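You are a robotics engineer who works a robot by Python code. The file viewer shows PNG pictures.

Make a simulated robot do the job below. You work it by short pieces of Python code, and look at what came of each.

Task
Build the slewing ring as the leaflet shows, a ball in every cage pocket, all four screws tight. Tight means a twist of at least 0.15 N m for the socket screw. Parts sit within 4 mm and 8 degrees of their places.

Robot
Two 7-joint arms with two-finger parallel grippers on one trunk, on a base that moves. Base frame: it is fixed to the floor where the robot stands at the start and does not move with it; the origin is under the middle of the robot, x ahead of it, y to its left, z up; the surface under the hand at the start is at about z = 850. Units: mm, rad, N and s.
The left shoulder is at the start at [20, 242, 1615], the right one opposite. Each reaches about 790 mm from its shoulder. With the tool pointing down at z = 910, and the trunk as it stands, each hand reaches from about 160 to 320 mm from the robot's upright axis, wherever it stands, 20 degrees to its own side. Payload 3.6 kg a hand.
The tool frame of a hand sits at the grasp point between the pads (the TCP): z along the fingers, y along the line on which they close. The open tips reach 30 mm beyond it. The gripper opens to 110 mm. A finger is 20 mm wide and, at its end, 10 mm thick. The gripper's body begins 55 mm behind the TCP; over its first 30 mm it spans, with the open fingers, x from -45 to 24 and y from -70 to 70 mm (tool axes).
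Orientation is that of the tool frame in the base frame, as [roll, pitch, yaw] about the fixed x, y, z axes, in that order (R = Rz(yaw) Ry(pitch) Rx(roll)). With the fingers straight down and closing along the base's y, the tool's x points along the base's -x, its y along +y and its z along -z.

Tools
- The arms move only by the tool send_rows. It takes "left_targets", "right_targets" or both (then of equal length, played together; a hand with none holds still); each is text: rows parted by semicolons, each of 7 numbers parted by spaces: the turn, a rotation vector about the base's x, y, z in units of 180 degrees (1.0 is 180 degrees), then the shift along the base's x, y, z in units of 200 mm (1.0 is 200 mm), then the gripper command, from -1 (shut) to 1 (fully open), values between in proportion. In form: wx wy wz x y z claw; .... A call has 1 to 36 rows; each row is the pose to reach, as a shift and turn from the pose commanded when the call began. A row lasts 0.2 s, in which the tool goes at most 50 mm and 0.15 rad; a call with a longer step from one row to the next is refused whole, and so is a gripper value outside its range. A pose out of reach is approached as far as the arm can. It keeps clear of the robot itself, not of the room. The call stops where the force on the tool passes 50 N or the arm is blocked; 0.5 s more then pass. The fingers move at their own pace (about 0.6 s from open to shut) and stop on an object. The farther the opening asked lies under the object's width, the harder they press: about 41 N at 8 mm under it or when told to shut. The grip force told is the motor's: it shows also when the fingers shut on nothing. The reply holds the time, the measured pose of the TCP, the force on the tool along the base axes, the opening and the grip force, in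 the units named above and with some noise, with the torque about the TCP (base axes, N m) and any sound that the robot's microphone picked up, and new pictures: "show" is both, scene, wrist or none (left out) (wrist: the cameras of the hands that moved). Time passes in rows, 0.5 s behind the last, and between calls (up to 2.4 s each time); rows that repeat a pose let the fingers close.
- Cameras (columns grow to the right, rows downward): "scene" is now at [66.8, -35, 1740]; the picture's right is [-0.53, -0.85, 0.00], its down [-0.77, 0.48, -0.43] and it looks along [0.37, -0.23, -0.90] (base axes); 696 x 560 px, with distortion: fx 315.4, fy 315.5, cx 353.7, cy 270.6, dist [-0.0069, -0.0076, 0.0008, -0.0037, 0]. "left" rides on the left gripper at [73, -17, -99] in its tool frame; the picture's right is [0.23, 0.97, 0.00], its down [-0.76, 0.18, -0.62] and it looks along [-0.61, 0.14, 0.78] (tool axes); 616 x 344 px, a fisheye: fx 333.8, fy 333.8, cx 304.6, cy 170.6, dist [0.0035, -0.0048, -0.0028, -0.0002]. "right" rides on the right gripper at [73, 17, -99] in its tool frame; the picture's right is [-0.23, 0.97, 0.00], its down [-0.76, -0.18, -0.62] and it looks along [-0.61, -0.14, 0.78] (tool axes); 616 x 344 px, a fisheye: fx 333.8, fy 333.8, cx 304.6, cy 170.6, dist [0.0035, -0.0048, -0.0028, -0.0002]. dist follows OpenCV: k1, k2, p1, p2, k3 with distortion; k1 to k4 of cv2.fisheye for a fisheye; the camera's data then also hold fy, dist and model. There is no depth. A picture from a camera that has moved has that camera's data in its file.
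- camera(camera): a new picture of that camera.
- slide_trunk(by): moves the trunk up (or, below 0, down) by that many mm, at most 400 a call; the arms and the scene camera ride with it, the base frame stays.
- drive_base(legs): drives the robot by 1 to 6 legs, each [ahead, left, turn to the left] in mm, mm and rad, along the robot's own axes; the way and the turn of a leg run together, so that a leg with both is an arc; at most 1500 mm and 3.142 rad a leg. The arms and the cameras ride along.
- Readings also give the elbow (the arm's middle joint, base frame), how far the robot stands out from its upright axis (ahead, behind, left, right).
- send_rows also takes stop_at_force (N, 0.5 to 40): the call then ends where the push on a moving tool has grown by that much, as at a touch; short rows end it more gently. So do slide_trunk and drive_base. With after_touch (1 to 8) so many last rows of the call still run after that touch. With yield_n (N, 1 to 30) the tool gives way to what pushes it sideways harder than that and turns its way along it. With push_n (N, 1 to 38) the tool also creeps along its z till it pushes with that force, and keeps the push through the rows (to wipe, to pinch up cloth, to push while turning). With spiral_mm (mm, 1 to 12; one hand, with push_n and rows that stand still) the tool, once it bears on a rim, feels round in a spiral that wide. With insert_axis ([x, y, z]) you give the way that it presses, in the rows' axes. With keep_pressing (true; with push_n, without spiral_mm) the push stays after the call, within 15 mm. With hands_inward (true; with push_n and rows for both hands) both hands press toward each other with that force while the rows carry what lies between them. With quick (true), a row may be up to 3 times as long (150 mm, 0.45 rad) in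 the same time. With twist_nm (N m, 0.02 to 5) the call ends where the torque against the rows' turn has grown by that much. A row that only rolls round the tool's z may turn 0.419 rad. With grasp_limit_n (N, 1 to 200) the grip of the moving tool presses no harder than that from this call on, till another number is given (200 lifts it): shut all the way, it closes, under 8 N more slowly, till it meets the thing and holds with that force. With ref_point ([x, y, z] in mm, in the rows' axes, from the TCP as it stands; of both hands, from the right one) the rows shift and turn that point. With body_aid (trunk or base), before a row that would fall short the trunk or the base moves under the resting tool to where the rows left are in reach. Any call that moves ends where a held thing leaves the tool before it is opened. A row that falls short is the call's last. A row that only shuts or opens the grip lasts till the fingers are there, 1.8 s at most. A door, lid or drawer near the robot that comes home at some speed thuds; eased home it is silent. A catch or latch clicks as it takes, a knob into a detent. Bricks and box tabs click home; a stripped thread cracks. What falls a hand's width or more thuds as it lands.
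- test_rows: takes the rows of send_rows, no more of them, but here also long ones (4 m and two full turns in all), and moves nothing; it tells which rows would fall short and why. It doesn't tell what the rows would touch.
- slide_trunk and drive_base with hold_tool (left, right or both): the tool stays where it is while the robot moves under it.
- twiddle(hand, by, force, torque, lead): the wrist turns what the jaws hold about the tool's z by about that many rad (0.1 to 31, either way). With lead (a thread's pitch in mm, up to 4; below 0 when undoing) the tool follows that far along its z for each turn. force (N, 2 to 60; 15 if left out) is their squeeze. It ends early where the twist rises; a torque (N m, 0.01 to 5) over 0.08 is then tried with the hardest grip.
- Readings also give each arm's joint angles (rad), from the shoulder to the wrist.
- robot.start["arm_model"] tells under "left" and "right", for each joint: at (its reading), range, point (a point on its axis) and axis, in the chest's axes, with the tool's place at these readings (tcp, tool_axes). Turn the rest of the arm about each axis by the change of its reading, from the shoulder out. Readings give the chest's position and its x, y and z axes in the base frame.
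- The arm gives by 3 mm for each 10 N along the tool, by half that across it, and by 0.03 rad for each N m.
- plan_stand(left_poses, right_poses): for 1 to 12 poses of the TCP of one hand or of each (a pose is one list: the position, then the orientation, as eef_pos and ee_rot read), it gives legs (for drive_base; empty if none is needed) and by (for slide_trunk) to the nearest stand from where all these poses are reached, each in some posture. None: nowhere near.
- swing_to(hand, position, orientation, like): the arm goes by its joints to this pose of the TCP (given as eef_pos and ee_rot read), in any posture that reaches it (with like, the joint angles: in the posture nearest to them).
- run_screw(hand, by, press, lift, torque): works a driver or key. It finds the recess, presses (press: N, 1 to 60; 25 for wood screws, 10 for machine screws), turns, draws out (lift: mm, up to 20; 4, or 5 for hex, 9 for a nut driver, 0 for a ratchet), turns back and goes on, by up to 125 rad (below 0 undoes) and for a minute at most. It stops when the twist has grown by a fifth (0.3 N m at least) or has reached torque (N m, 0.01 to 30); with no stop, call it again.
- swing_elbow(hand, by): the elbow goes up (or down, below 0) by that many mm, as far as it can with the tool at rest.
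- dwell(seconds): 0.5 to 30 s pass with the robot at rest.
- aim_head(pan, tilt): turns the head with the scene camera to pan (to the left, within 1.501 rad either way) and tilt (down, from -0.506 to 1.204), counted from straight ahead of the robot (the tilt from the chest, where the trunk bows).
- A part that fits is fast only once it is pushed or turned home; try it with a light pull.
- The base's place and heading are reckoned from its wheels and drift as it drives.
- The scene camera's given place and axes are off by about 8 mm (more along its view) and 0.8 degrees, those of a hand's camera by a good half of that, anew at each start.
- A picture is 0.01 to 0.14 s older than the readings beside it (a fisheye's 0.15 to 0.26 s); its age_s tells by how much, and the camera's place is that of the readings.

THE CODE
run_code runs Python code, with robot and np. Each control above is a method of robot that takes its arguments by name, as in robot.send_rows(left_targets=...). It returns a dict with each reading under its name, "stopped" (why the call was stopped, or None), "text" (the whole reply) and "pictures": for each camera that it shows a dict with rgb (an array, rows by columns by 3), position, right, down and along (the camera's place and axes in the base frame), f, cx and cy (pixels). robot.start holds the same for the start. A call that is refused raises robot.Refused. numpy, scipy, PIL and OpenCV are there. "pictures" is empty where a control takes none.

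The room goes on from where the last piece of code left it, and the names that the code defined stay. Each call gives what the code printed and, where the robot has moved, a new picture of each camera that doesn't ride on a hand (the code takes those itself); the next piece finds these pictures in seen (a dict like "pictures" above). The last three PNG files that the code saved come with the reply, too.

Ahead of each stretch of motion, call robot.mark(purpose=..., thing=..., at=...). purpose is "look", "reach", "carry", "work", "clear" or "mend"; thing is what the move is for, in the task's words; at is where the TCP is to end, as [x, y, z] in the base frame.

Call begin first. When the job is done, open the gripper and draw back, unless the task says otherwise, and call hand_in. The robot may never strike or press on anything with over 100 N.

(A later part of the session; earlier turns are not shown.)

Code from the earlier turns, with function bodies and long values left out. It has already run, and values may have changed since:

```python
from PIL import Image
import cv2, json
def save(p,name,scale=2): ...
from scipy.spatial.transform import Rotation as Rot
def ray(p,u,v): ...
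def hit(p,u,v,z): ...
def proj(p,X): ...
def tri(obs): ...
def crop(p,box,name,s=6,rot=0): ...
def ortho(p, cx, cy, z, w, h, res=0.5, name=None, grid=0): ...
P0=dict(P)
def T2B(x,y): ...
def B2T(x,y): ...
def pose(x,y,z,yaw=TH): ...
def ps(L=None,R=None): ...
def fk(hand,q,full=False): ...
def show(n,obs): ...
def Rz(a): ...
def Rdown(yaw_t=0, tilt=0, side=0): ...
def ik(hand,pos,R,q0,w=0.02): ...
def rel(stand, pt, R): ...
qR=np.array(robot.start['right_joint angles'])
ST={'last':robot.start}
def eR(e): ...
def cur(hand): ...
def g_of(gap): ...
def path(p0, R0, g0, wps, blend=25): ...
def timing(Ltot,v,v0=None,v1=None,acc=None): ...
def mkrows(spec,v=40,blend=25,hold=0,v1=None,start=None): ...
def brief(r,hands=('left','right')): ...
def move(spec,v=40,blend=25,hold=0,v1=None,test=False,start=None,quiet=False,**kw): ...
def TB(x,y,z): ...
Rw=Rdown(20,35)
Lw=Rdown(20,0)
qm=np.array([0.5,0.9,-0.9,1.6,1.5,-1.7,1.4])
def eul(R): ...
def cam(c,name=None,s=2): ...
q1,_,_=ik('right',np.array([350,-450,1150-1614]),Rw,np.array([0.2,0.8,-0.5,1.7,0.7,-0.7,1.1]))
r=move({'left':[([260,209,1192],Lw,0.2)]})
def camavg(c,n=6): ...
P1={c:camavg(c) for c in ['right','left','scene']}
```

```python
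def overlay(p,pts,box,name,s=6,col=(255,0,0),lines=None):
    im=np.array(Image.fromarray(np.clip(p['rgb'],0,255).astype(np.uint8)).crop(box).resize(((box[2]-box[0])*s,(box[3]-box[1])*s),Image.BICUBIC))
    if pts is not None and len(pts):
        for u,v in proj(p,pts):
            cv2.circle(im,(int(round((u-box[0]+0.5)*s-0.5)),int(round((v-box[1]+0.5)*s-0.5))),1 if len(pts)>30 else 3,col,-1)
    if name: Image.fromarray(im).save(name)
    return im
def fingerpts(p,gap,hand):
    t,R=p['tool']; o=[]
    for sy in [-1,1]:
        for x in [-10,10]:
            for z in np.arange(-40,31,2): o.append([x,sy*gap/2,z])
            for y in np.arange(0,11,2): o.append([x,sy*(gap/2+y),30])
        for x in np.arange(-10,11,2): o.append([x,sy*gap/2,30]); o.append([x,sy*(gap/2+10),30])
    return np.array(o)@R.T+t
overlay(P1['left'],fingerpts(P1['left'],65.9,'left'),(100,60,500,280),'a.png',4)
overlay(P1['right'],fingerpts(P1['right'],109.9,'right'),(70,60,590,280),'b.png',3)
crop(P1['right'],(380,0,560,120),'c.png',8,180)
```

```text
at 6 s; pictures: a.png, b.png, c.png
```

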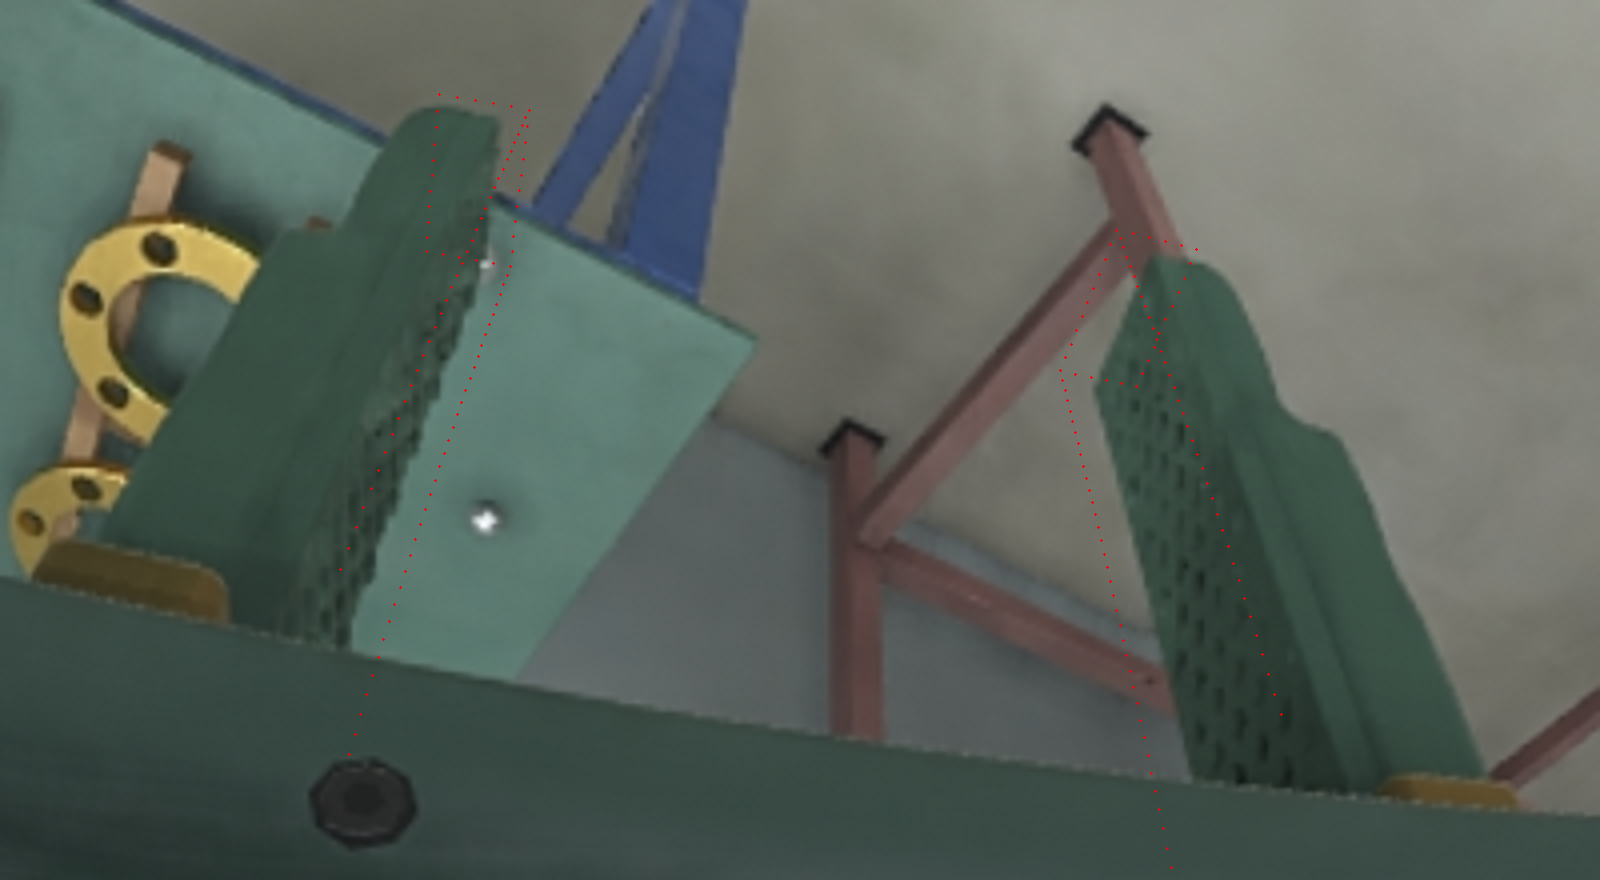

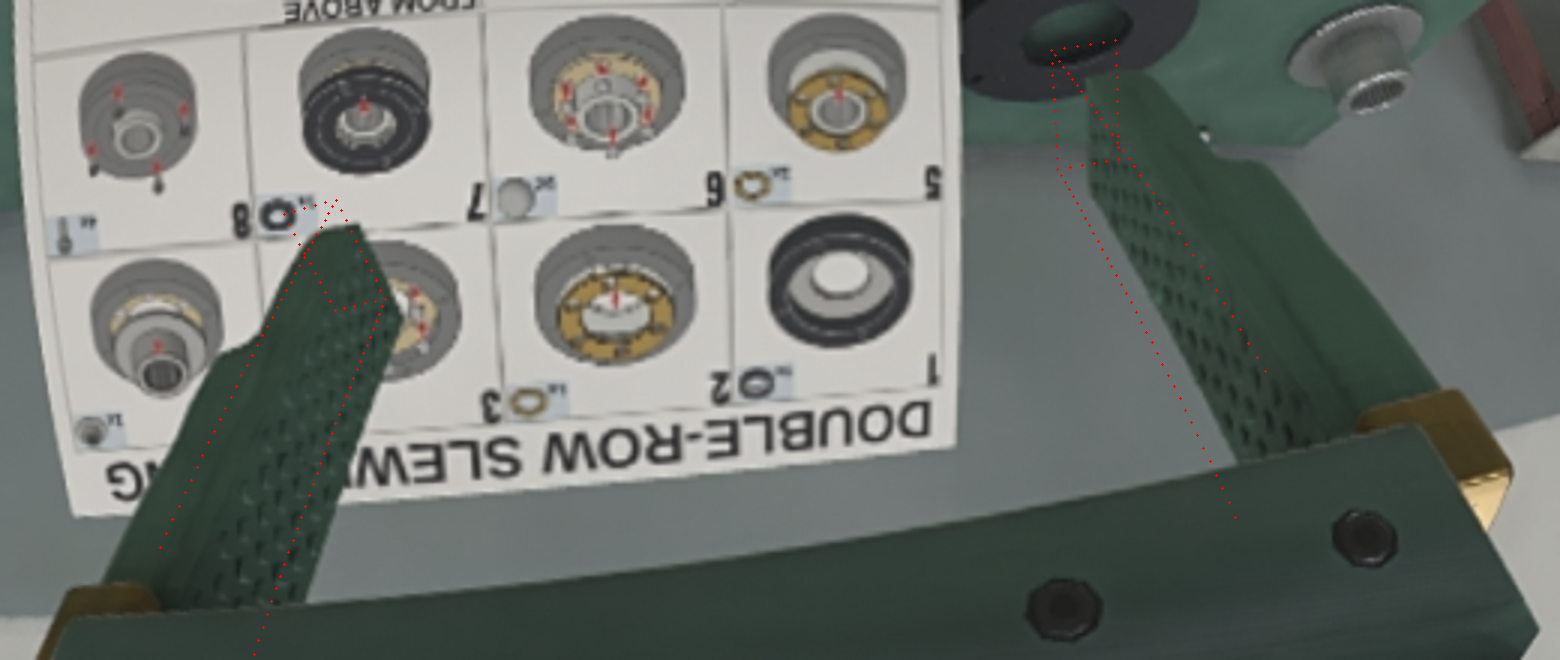

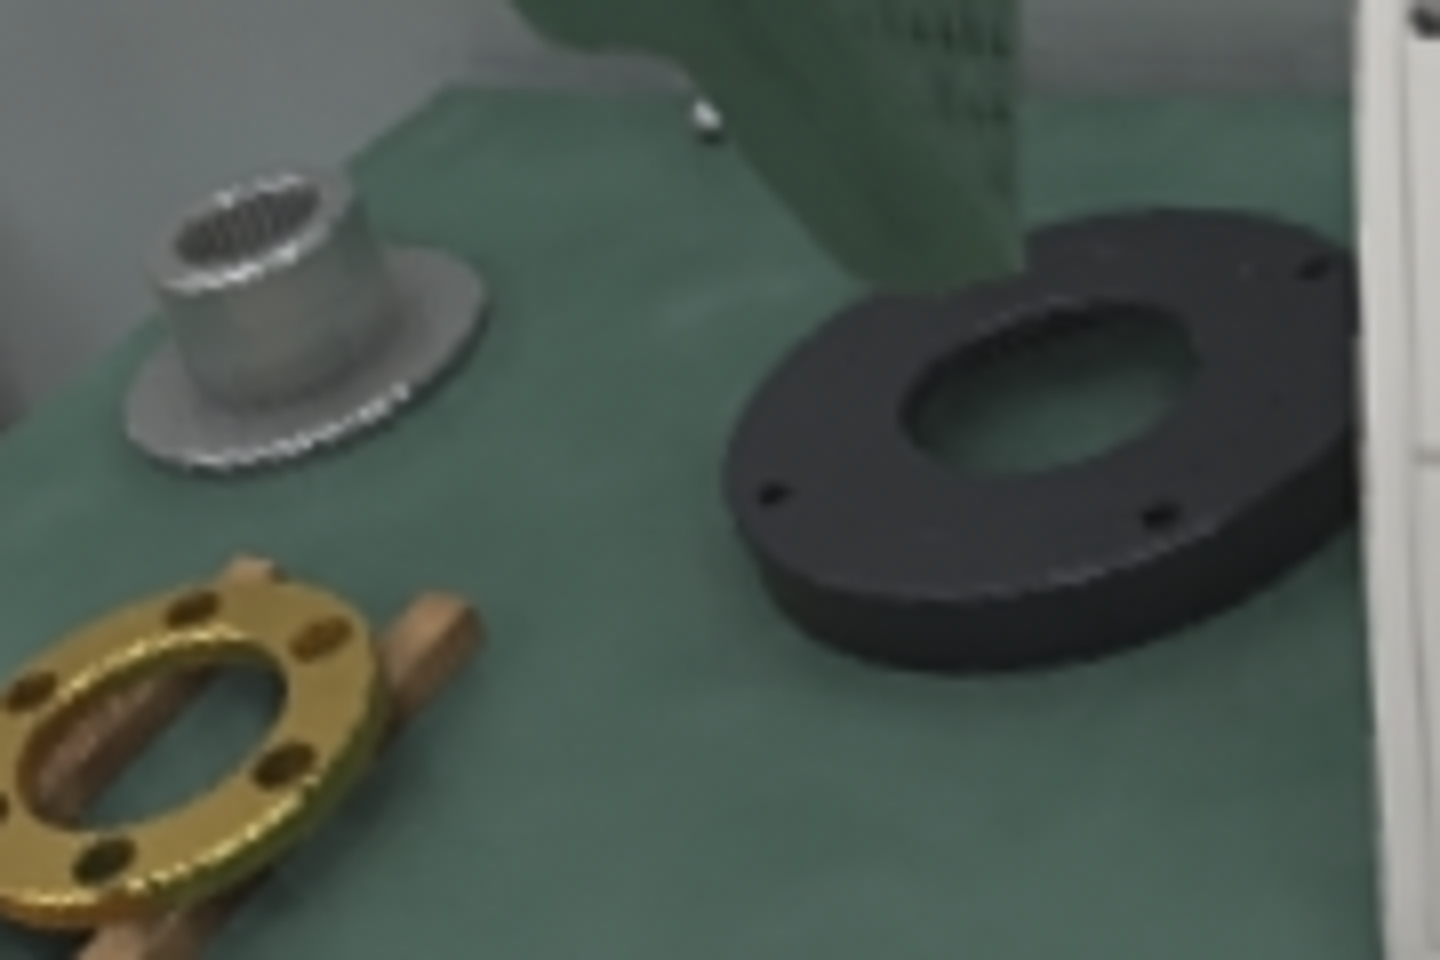

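```python
for h in ['left','right']:
    P0[h]['tool']=(np.array(robot.start[h+'_eef_pos']),eR(robot.start[h+'_ee_rot']))
overlay(P0['left'],fingerpts(P0['left'],110.1,'left'),(60,60,560,280),'a.png',3)
p=cam('left'); print(p['age_s'],p['position'],P1['left']['position'])
overlay(p,fingerpts(p,65.9,'left'),(60,60,560,280),'b.png',3)
for h in ['left','right']:
  for PP in [P0,P1]:
    p=PP[h]; t,R=p['tool']; print(h,np.round(R.T@(p['position']-t),2),np.round(R.T@p['right'],4),np.round(R.T@p['along'],4))
```

```text
0.198 [ 188.2  193.1 1292.9] [ 188.2  193.1 1292.9]
left [ 70.89 -17.88 -99.49] [0.229  0.9735 0.0018] [-0.608   0.1416  0.7812]
left [ 72.93 -15.74 -99.25] [ 2.241e-01  9.746e-01 -6.000e-04] [-0.6072  0.1402  0.782 ]
right [  70.47   17.75 -100.58] [-2.287e-01  9.734e-01 -1.000e-04] [-0.6054 -0.142   0.7832]
right [ 71.24  19.04 -99.24] [-0.2278  0.9737  0.0026] [-0.6066 -0.144   0.7819]
at 6 s; pictures: a.png, b.png
```

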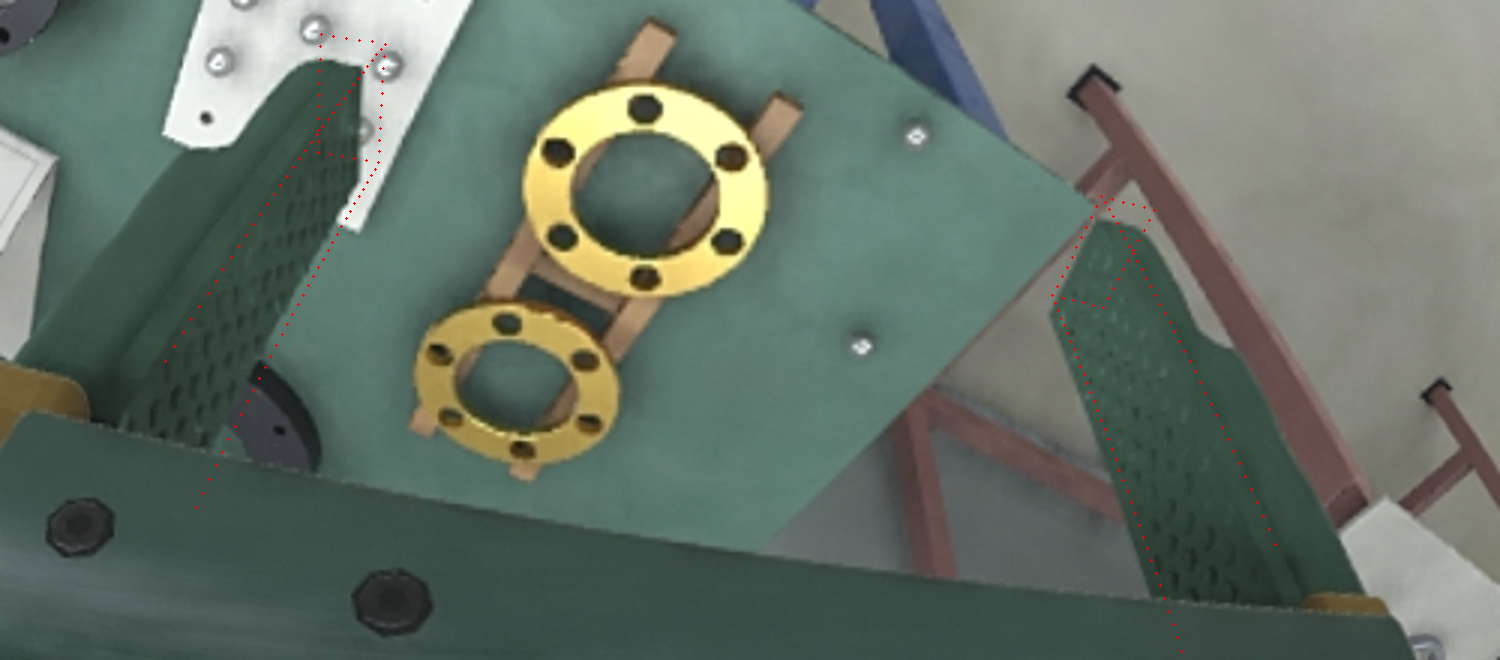

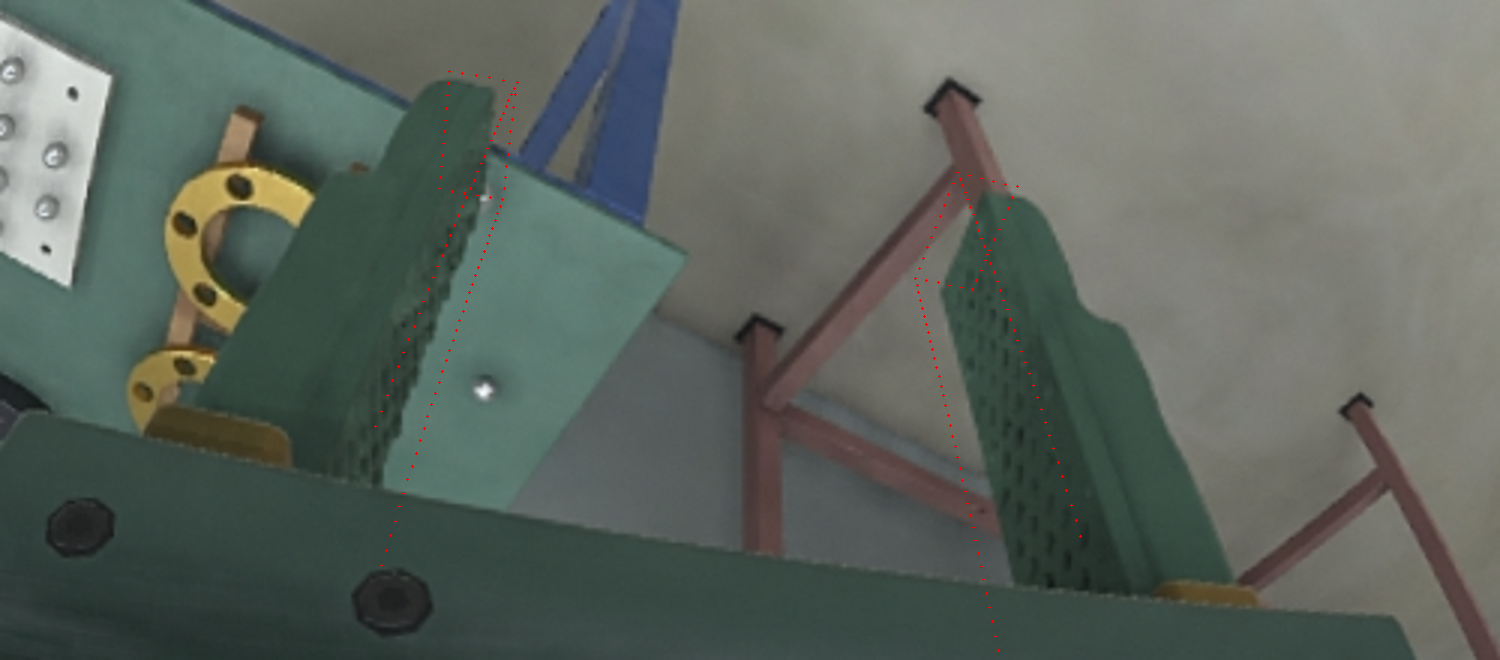

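```python
robot.mark(purpose='reach',thing='cage',at=[float(x) for x in TB(512,139,1193)])
r=robot.drive_base(legs=[[237,-112,-0.349]]); ST['last']=r; brief(r); print(r['robot x, y, heading'],r['stands out'])
P2={c:camavg(c,3) for c in ['right','left','scene']}
save(P2['left'],'left.png'); save(P2['right'],'right.png')
```

```text
left pos [ 526.   -48.7 1193.7] T [510.9 134.1] rot [-3.134, 0.007, 2.782] F [0.3, -0.2, 0.1] M [-0.07, 0.02, 0.01] gap 65.9 gf 0.1 q [0.433, 0.871, -1.131, 2.161, 1.319, -1.834, 1.724]
right pos [ 378.5 -696.4 1148.8] T [ 593.9 -524.9] rot [3.141, 0.612, 2.777] F [0.2, 1.0, -0.1] M [0.01, -0.02, 0.01] gap 109.9 gf 0.1 q [-0.199, 1.162, -0.511, 1.738, 0.571, -0.569, 0.977]
t 9.2 stopped None chest [208.8, -152.1, 1614.8] []
[209.3, -152.2, -0.363] [375.0, 295.0, 535.0, 594.0]
at 9 s; pictures: scene, left.png, right.png
```

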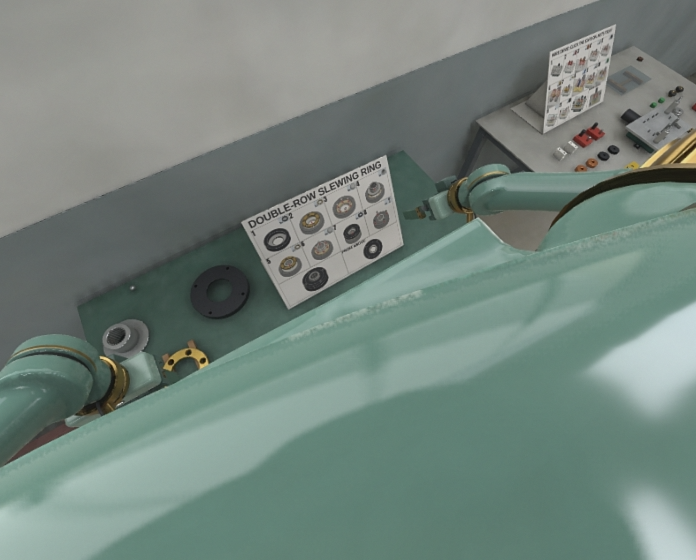

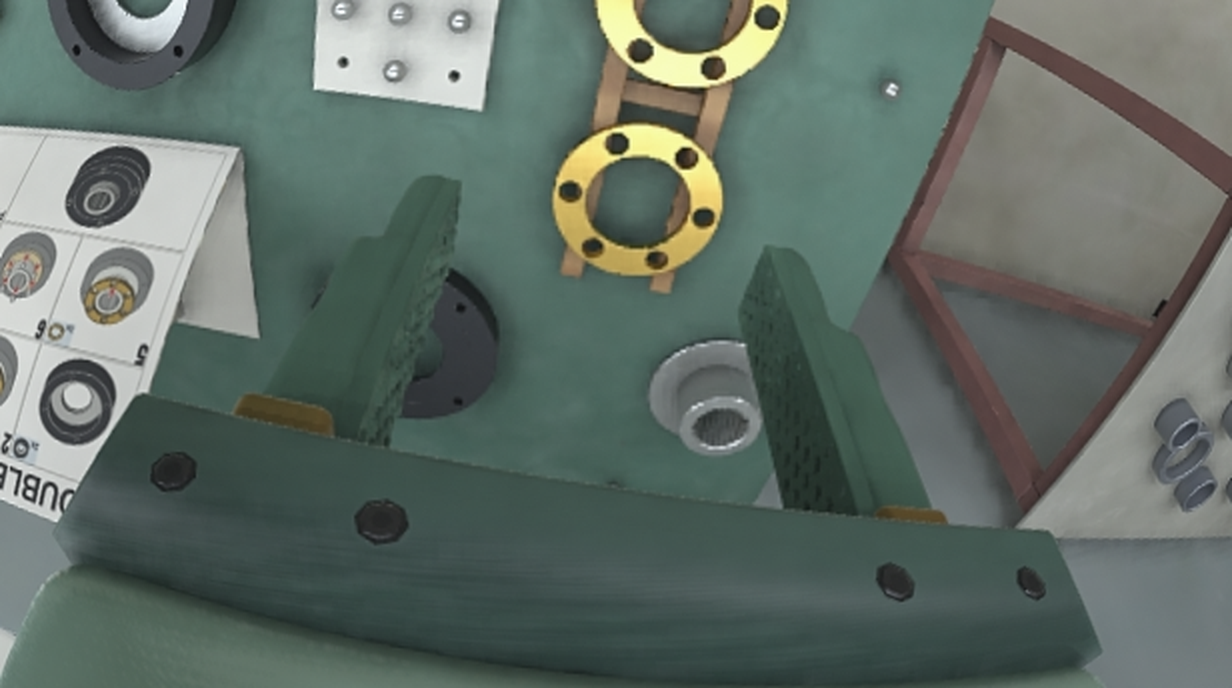

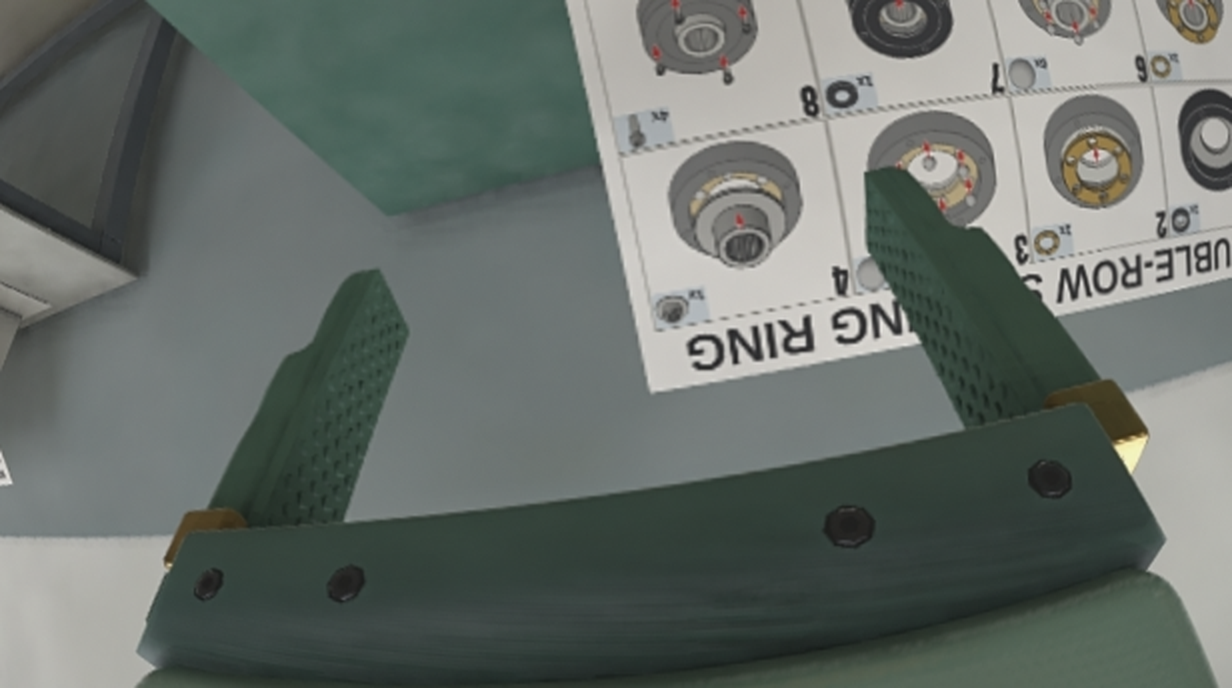

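```python
robot.mark(purpose='reach',thing='cage',at=[526,-49,1013])
r=robot.slide_trunk(by=-180,hold_tool='right'); ST['last']=r; brief(r); print(r['chest axes'],r['stands out'],r['trunk travel left (down, up)'])
P3={c:camavg(c,3) for c in ['right','left','scene']}
save(P3['left'],'left.png')
```

```text
left pos [ 526.3  -48.7 1014.4] T [511.2 134.2] rot [-3.134, 0.007, 2.782] F [0.1, 1.1, -0.2] M [0.01, 0.01, -0.02] gap 65.9 gf 0.0 q [0.503, 0.894, -1.208, 2.178, 1.311, -1.794, 1.749]
right pos [ 379.3 -697.6 1150.2] T [ 595.  -525.8] rot [3.141, 0.612, 2.777] F [0.8, -0.1, 0.2] M [-0.04, -0.01, 0.01] gap 109.9 gf 0.0 q [-0.209, 1.932, -0.545, 2.199, 0.501, -0.482, 1.658]
t 12.5 stopped None chest [214.2, -154.4, 1434.6] []
[[0.9361, -0.3514, -0.0156], [0.3515, 0.9362, 0.0001], [0.0146, -0.0055, 0.9999]] [376.0, 295.0, 538.0, 611.0] [-548.0, 215.0]
at 12 s; pictures: scene, left.png
```

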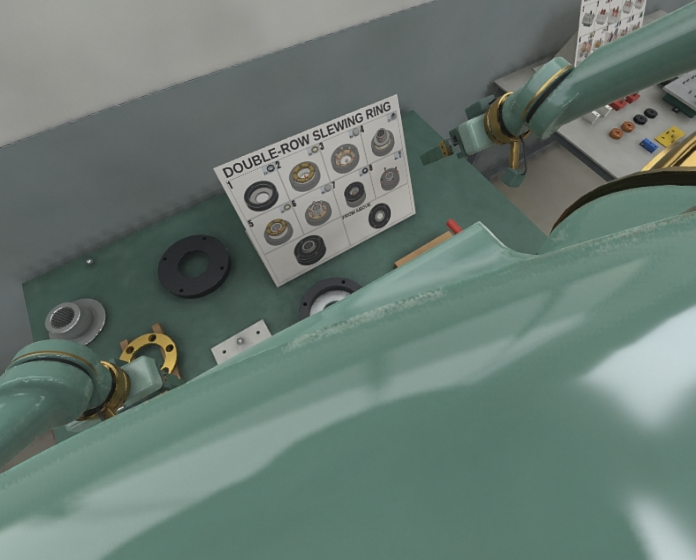

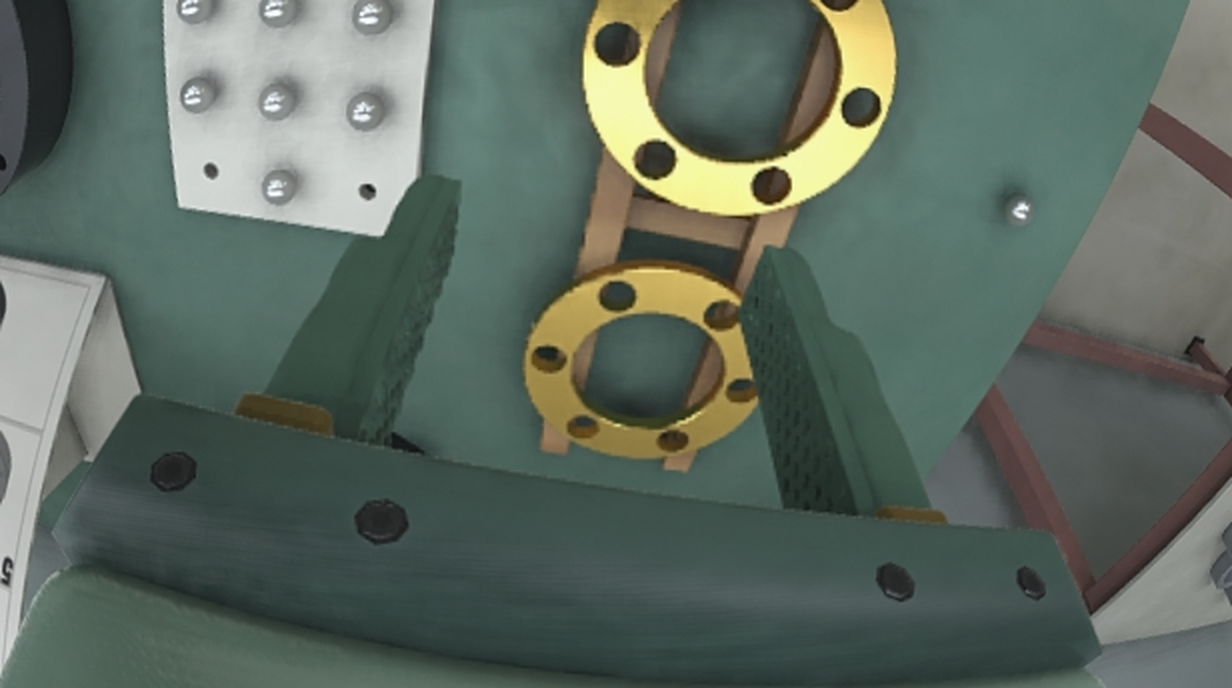

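```python
crop(P3['scene'],(380,190,500,290),'a.png',8)
crop(P0['scene'],(420,190,540,290),'b.png',8)
print(B2T(*hit(P0['right'],26,62.5,895)[:2]))
for z in [950,980,1010,1040]:
    print(z,B2T(*hit(P1['right'],17,10,z)[:2]),B2T(*hit(P3['scene'],452,223,z)[:2]),B2T(*hit(P0['right'],0,110,z)[:2]))
```

```text
[ 502.59003443 -512.19282473]
950 [ 554.77049421 -542.00314081] [ 549.31883359 -523.1069702 ] [ 543.15058335 -530.22929194]
980 [ 531.32273284 -514.71023825] [ 538.10453648 -502.66536286] [ 525.01061058 -490.16827923]
1010 [ 507.87497148 -487.41733568] [ 526.89023936 -482.22375551] [ 506.87063781 -450.10726652]
1040 [ 484.42721011 -460.12443312] [ 515.67594225 -461.78214816] [ 488.73066504 -410.04625381]
at 12 s; pictures: a.png, b.png
```

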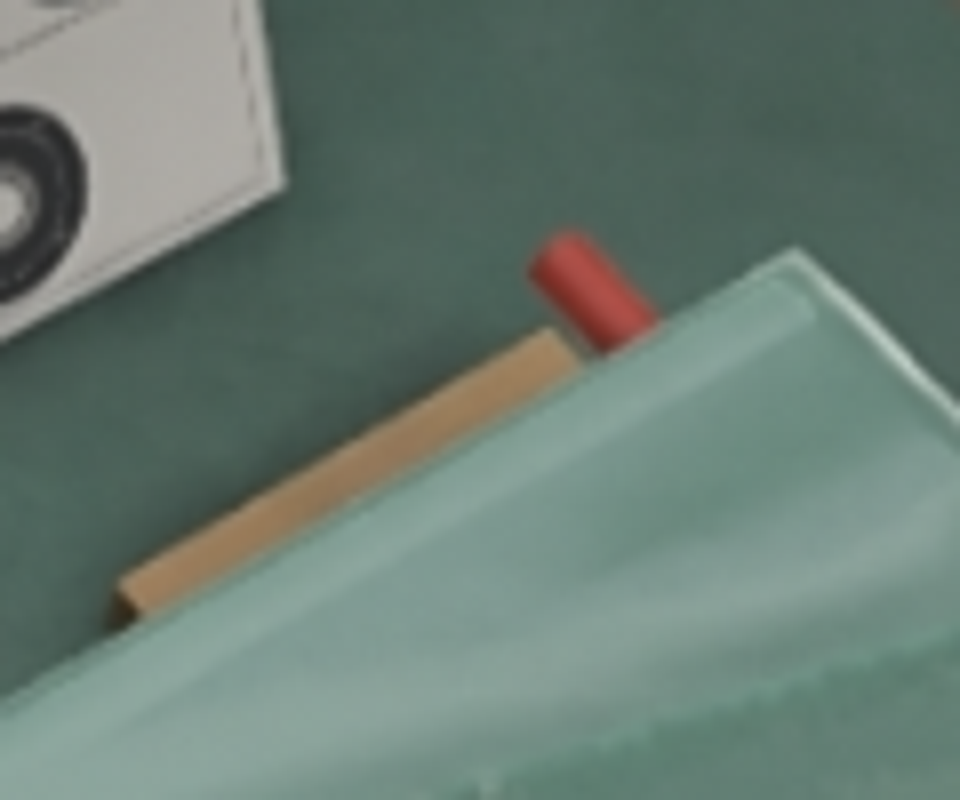

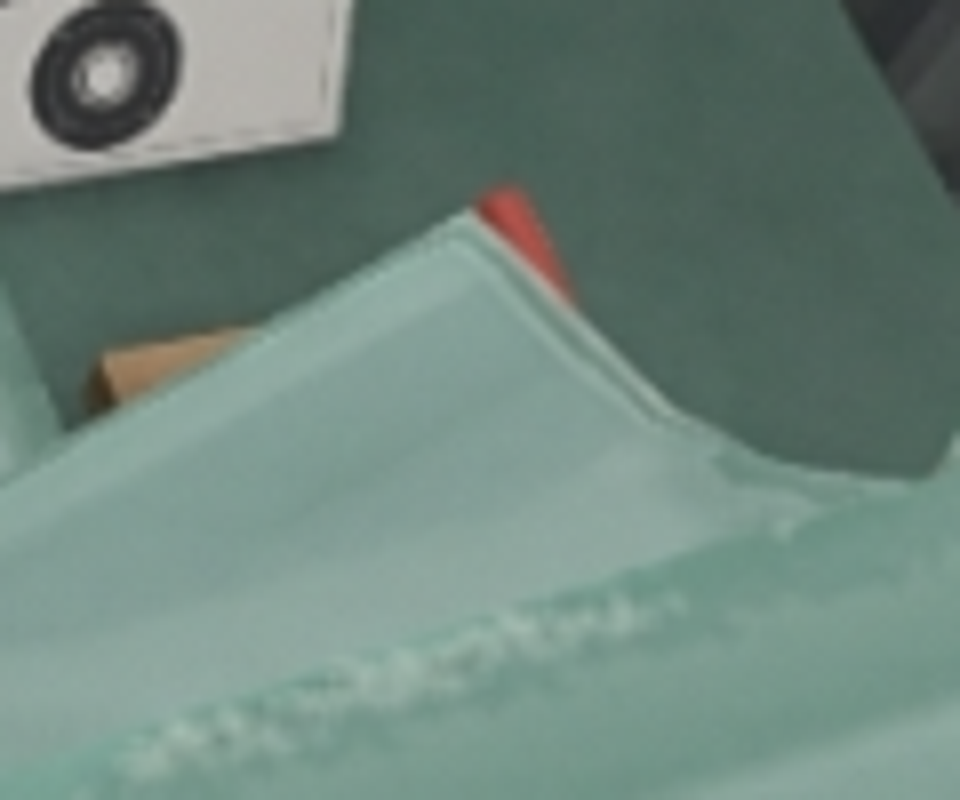

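```python
MNT={}
for h,s in [('left',-1),('right',1)]:
    al=np.array([-0.6064,-s*0.142,0.7824]); al/=np.linalg.norm(al); ri=np.array([-s*0.228,0.9737,0]); ri-=al*(al@ri); ri/=np.linalg.norm(ri)
    MNT[h]=(np.array([72.,s*17.,-99.5]),np.stack([ri,np.cross(al,ri),al],1))
def vcam(h,pos,R):
    p={k:v for k,v in P0[h].items() if k in('f','fy','cx','cy','dist','model')}
    t,M=MNT[h]; C=R@M; p.update(position=np.array(pos)+R@t,right=C[:,0],down=C[:,1],along=C[:,2]); return p
Rr=Rdown(12,-10); pr=TB(440,-500,1085)
print(np.round(proj(vcam('right',pr,Rr),[TB(395,y,858) for y in range(-100,-800,-100)])))
qR=np.array(ST['last']['right_joint angles']); qL=np.array(ST['last']['left_joint angles'])
for cz in [1434,1284]:
    p,R=rel((255,-70,-0.7,cz),(440,-500,1085),Rr); q,e,er=ik('right',p,R,qR); print(np.round(q,2),e,er,np.round(fk('right',q,True)[2][3]))
move({'right':[(pr,Rr,0.)]},test=True)
```

```text
[[614.  56.]
 [565.  42.]
 [499.  28.]
 [413.  18.]
 [313.  14.]
 [214.  19.]
 [130.  31.]]
[-0.75  2.2  -0.33  2.24  1.52 -0.6   0.83] 0.0005184516299099839 2.3563426000941016e-05 [ 160. -500.  109.]
[-0.14  2.52 -0.6   2.4  -1.22  0.76  2.95] 0.45009285070486804 0.018484193546719156 [  77. -438.  238.]
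8 rows: every row is in reach
at 12 s; pictures: scene
```

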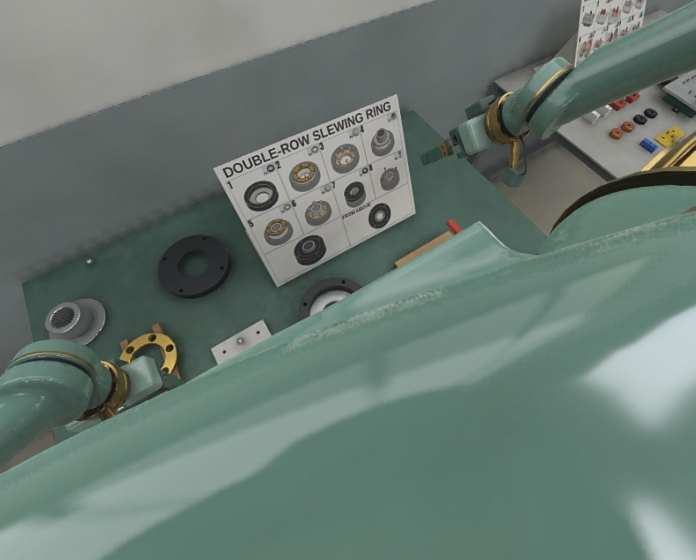

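```python
Rr=Rdown(15,-10); pr=TB(455,-600,1170)
print(np.round(proj(vcam('right',pr,Rr),[TB(395,y,858) for y in range(-100,-800,-100)])))
t=move({'right':[(pr,Rr,1.)]},test=True)
if 'every row' in t['text']:
    robot.mark(purpose='look',thing='missing ball',at=[float(x) for x in pr])
    move({'right':[(pr,Rr,1.)]},hold=1)
    P4={'right':camavg('right',3)}; save(P4['right'],'right.png')
```

```text
[[614.  61.]
 [578.  47.]
 [530.  33.]
 [470.  19.]
 [397.   7.]
 [316.  -0.]
 [235.  -1.]]
9 rows: every row is in reach
right pos [ 221.  -715.6 1171.2] T [ 452.4 -596.9] rot [-3.136, -0.175, 3.053] F [0.1, 0.0, 0.6] M [-0.02, -0.01, -0.05] gap 109.9 gf 0.0 q [-0.588, 2.569, -0.724, 2.079, -0.464, 0.396, 2.229]
t 14.8 stopped None chest [214.1, -154.3, 1435.1] ["right joints allow a turn about the tool's z of: [0.698, -5.76]"]
at 15 s; pictures: scene, right.png
```

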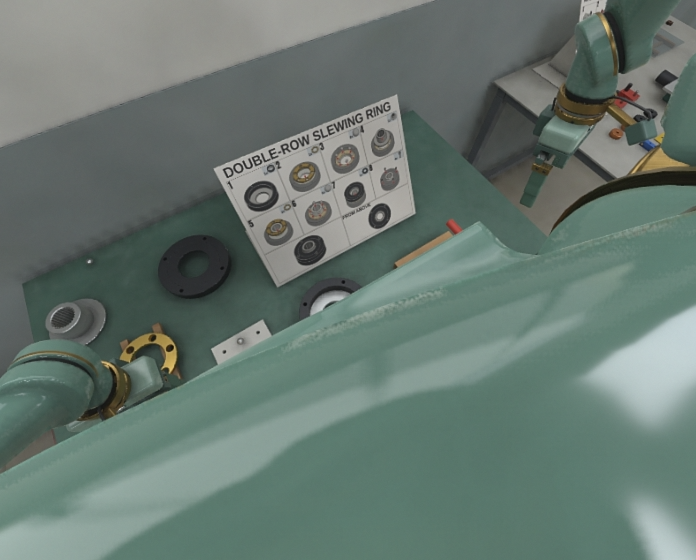

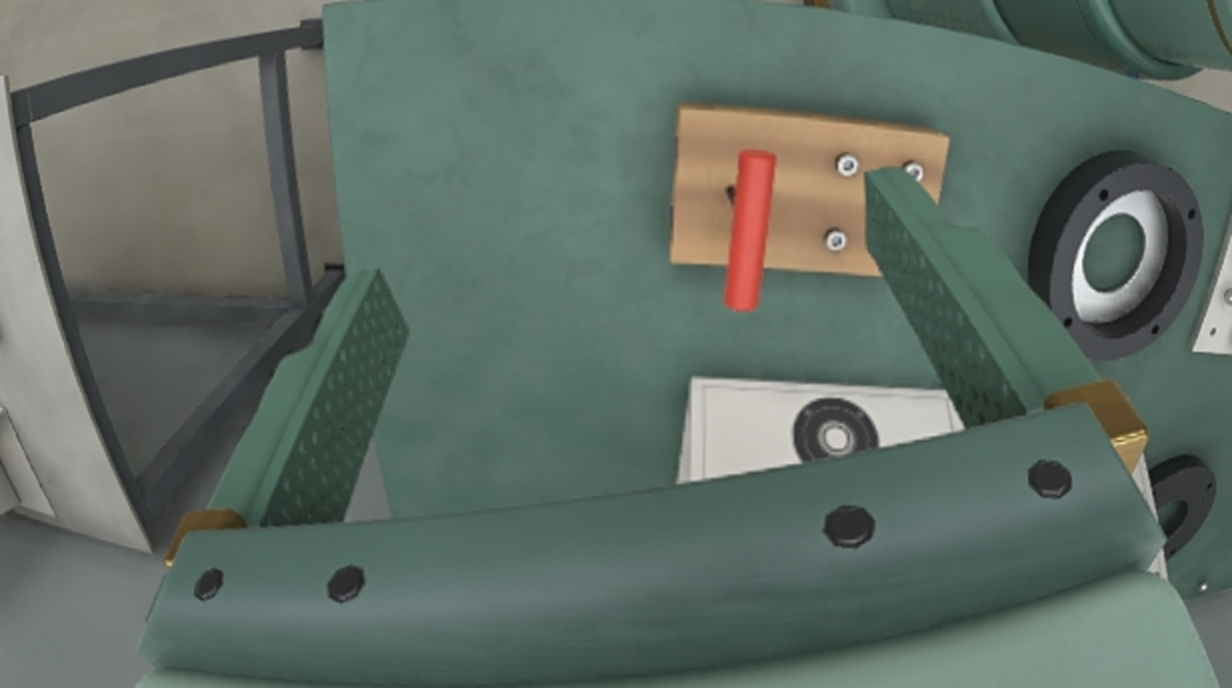

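```python
def enh(im): return np.clip((im.astype(float)/255)**0.7*300-20,0,255).astype(np.uint8)
def orthoT(p,x0,x1,y0,y1,z,res,name=None,grid=50):
    us=np.arange(int((y1-y0)/res)); vs=np.arange(int((x1-x0)/res)); U,V=np.meshgrid(us,vs)
    X=x1-V*res; Y=y1-U*res; B=T2B(X.ravel(),Y.ravel())
    uv=proj(p,np.stack([B[0],B[1],np.full(X.size,z)],1)).astype(np.float32)
    im=cv2.remap(np.clip(p['rgb'],0,255).astype(np.uint8),uv[:,0].reshape(X.shape),uv[:,1].reshape(X.shape),cv2.INTER_CUBIC)
    if grid:
        im=im.copy()
        for x in np.arange(np.ceil(x0/grid)*grid,x1,grid):
            v=int(round((x1-x)/res)); cv2.putText(im,str(int(x)),(2,v+4),0,0.4,(255,255,0),1)
            for y in np.arange(np.ceil(y0/grid)*grid,y1,grid):
                u=int(round((y1-y)/res)); cv2.drawMarker(im,(u,v),(255,0,0),cv2.MARKER_CROSS,5,1)
        for y in np.arange(np.ceil(y0/grid)*grid,y1,grid):
            u=int(round((y1-y)/res)); cv2.putText(im,str(int(y)),(u-14,12),0,0.4,(255,255,0),1)
    if name: Image.fromarray(im).save(name)
    return im
Image.fromarray(enh(orthoT(P1['scene'],350,1050,-820,450,858,0.9,None,100))).save('a.png')
Image.fromarray(enh(orthoT(P3['scene'],350,1050,-820,450,858,0.9,None,100))).save('b.png')
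Image.fromarray(enh(orthoT(P2['left'],350,1050,-820,450,858,0.9,None,100))).save('c.png')
```

```text
at 15 s; pictures: a.png, b.png, c.png
```

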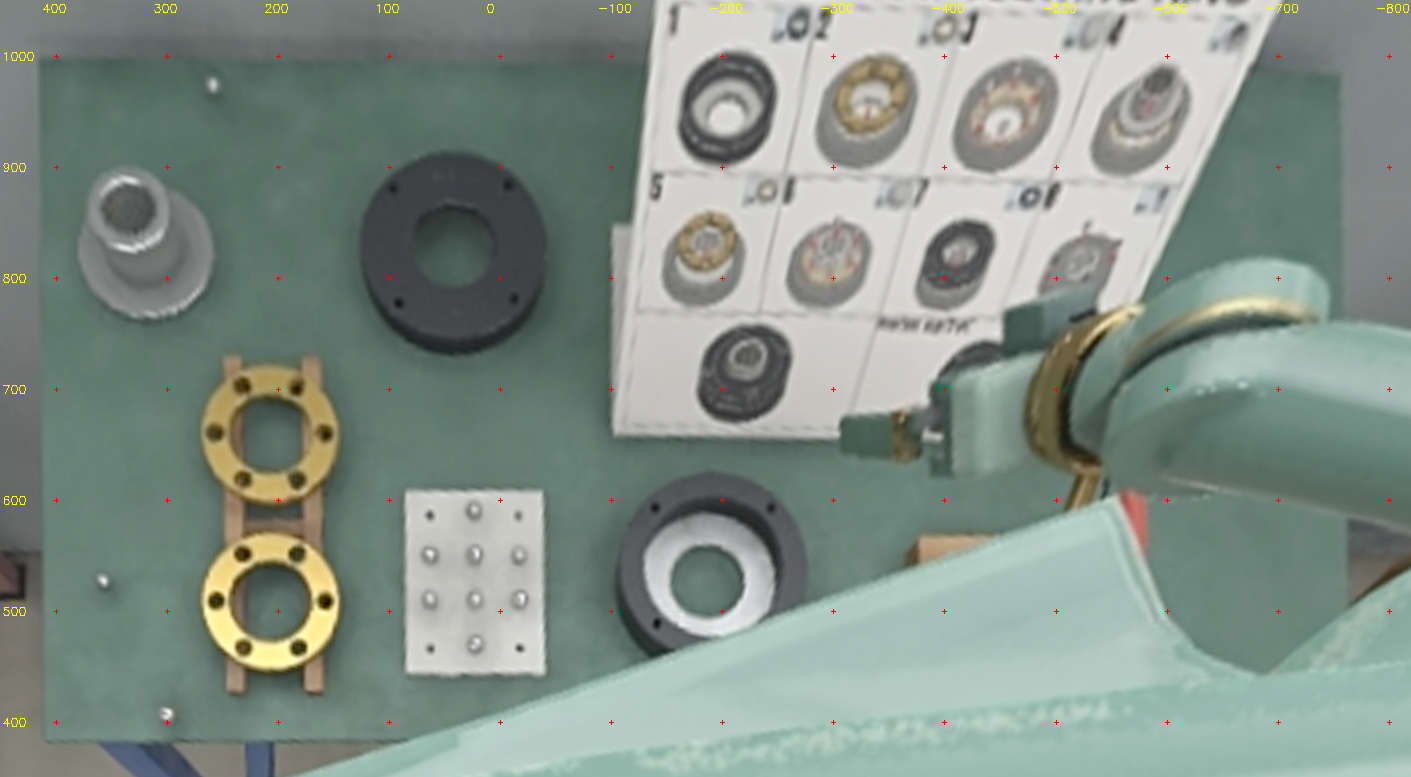

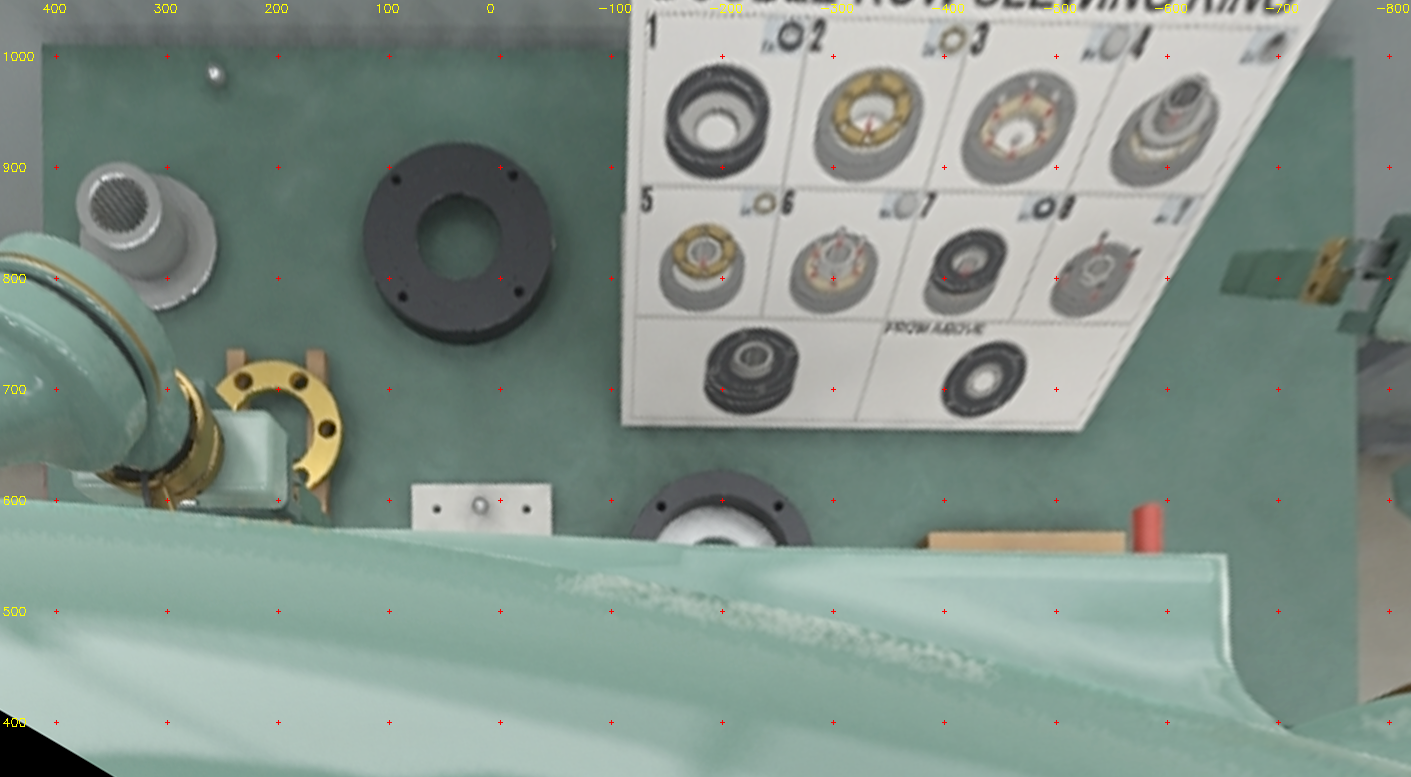

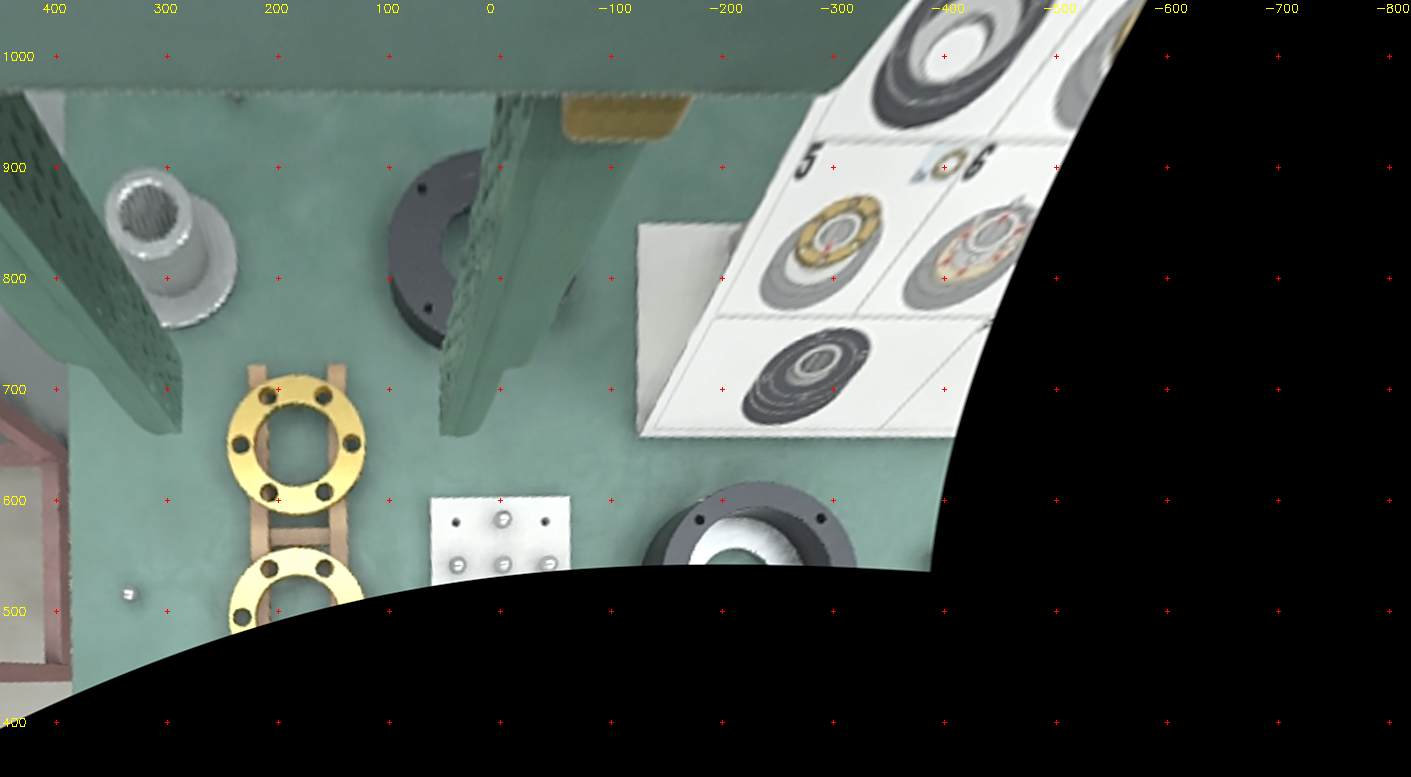

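```python
P4['scene']=camavg('scene',6)
def crope(p,box,name,s,rot=0):
    q=dict(p); q['rgb']=enh(p['rgb']); crop(q,box,name,s,rot)
crope(P4['scene'],(10,190,290,370),'a.png',5)
crope(P4['right'],(500,60,616,310),'b.png',5,180)
crope(P2['left'],(60,110,420,260),'c.png',4,180)
```

```text
at 15 s; pictures: a.png, b.png, c.png
```

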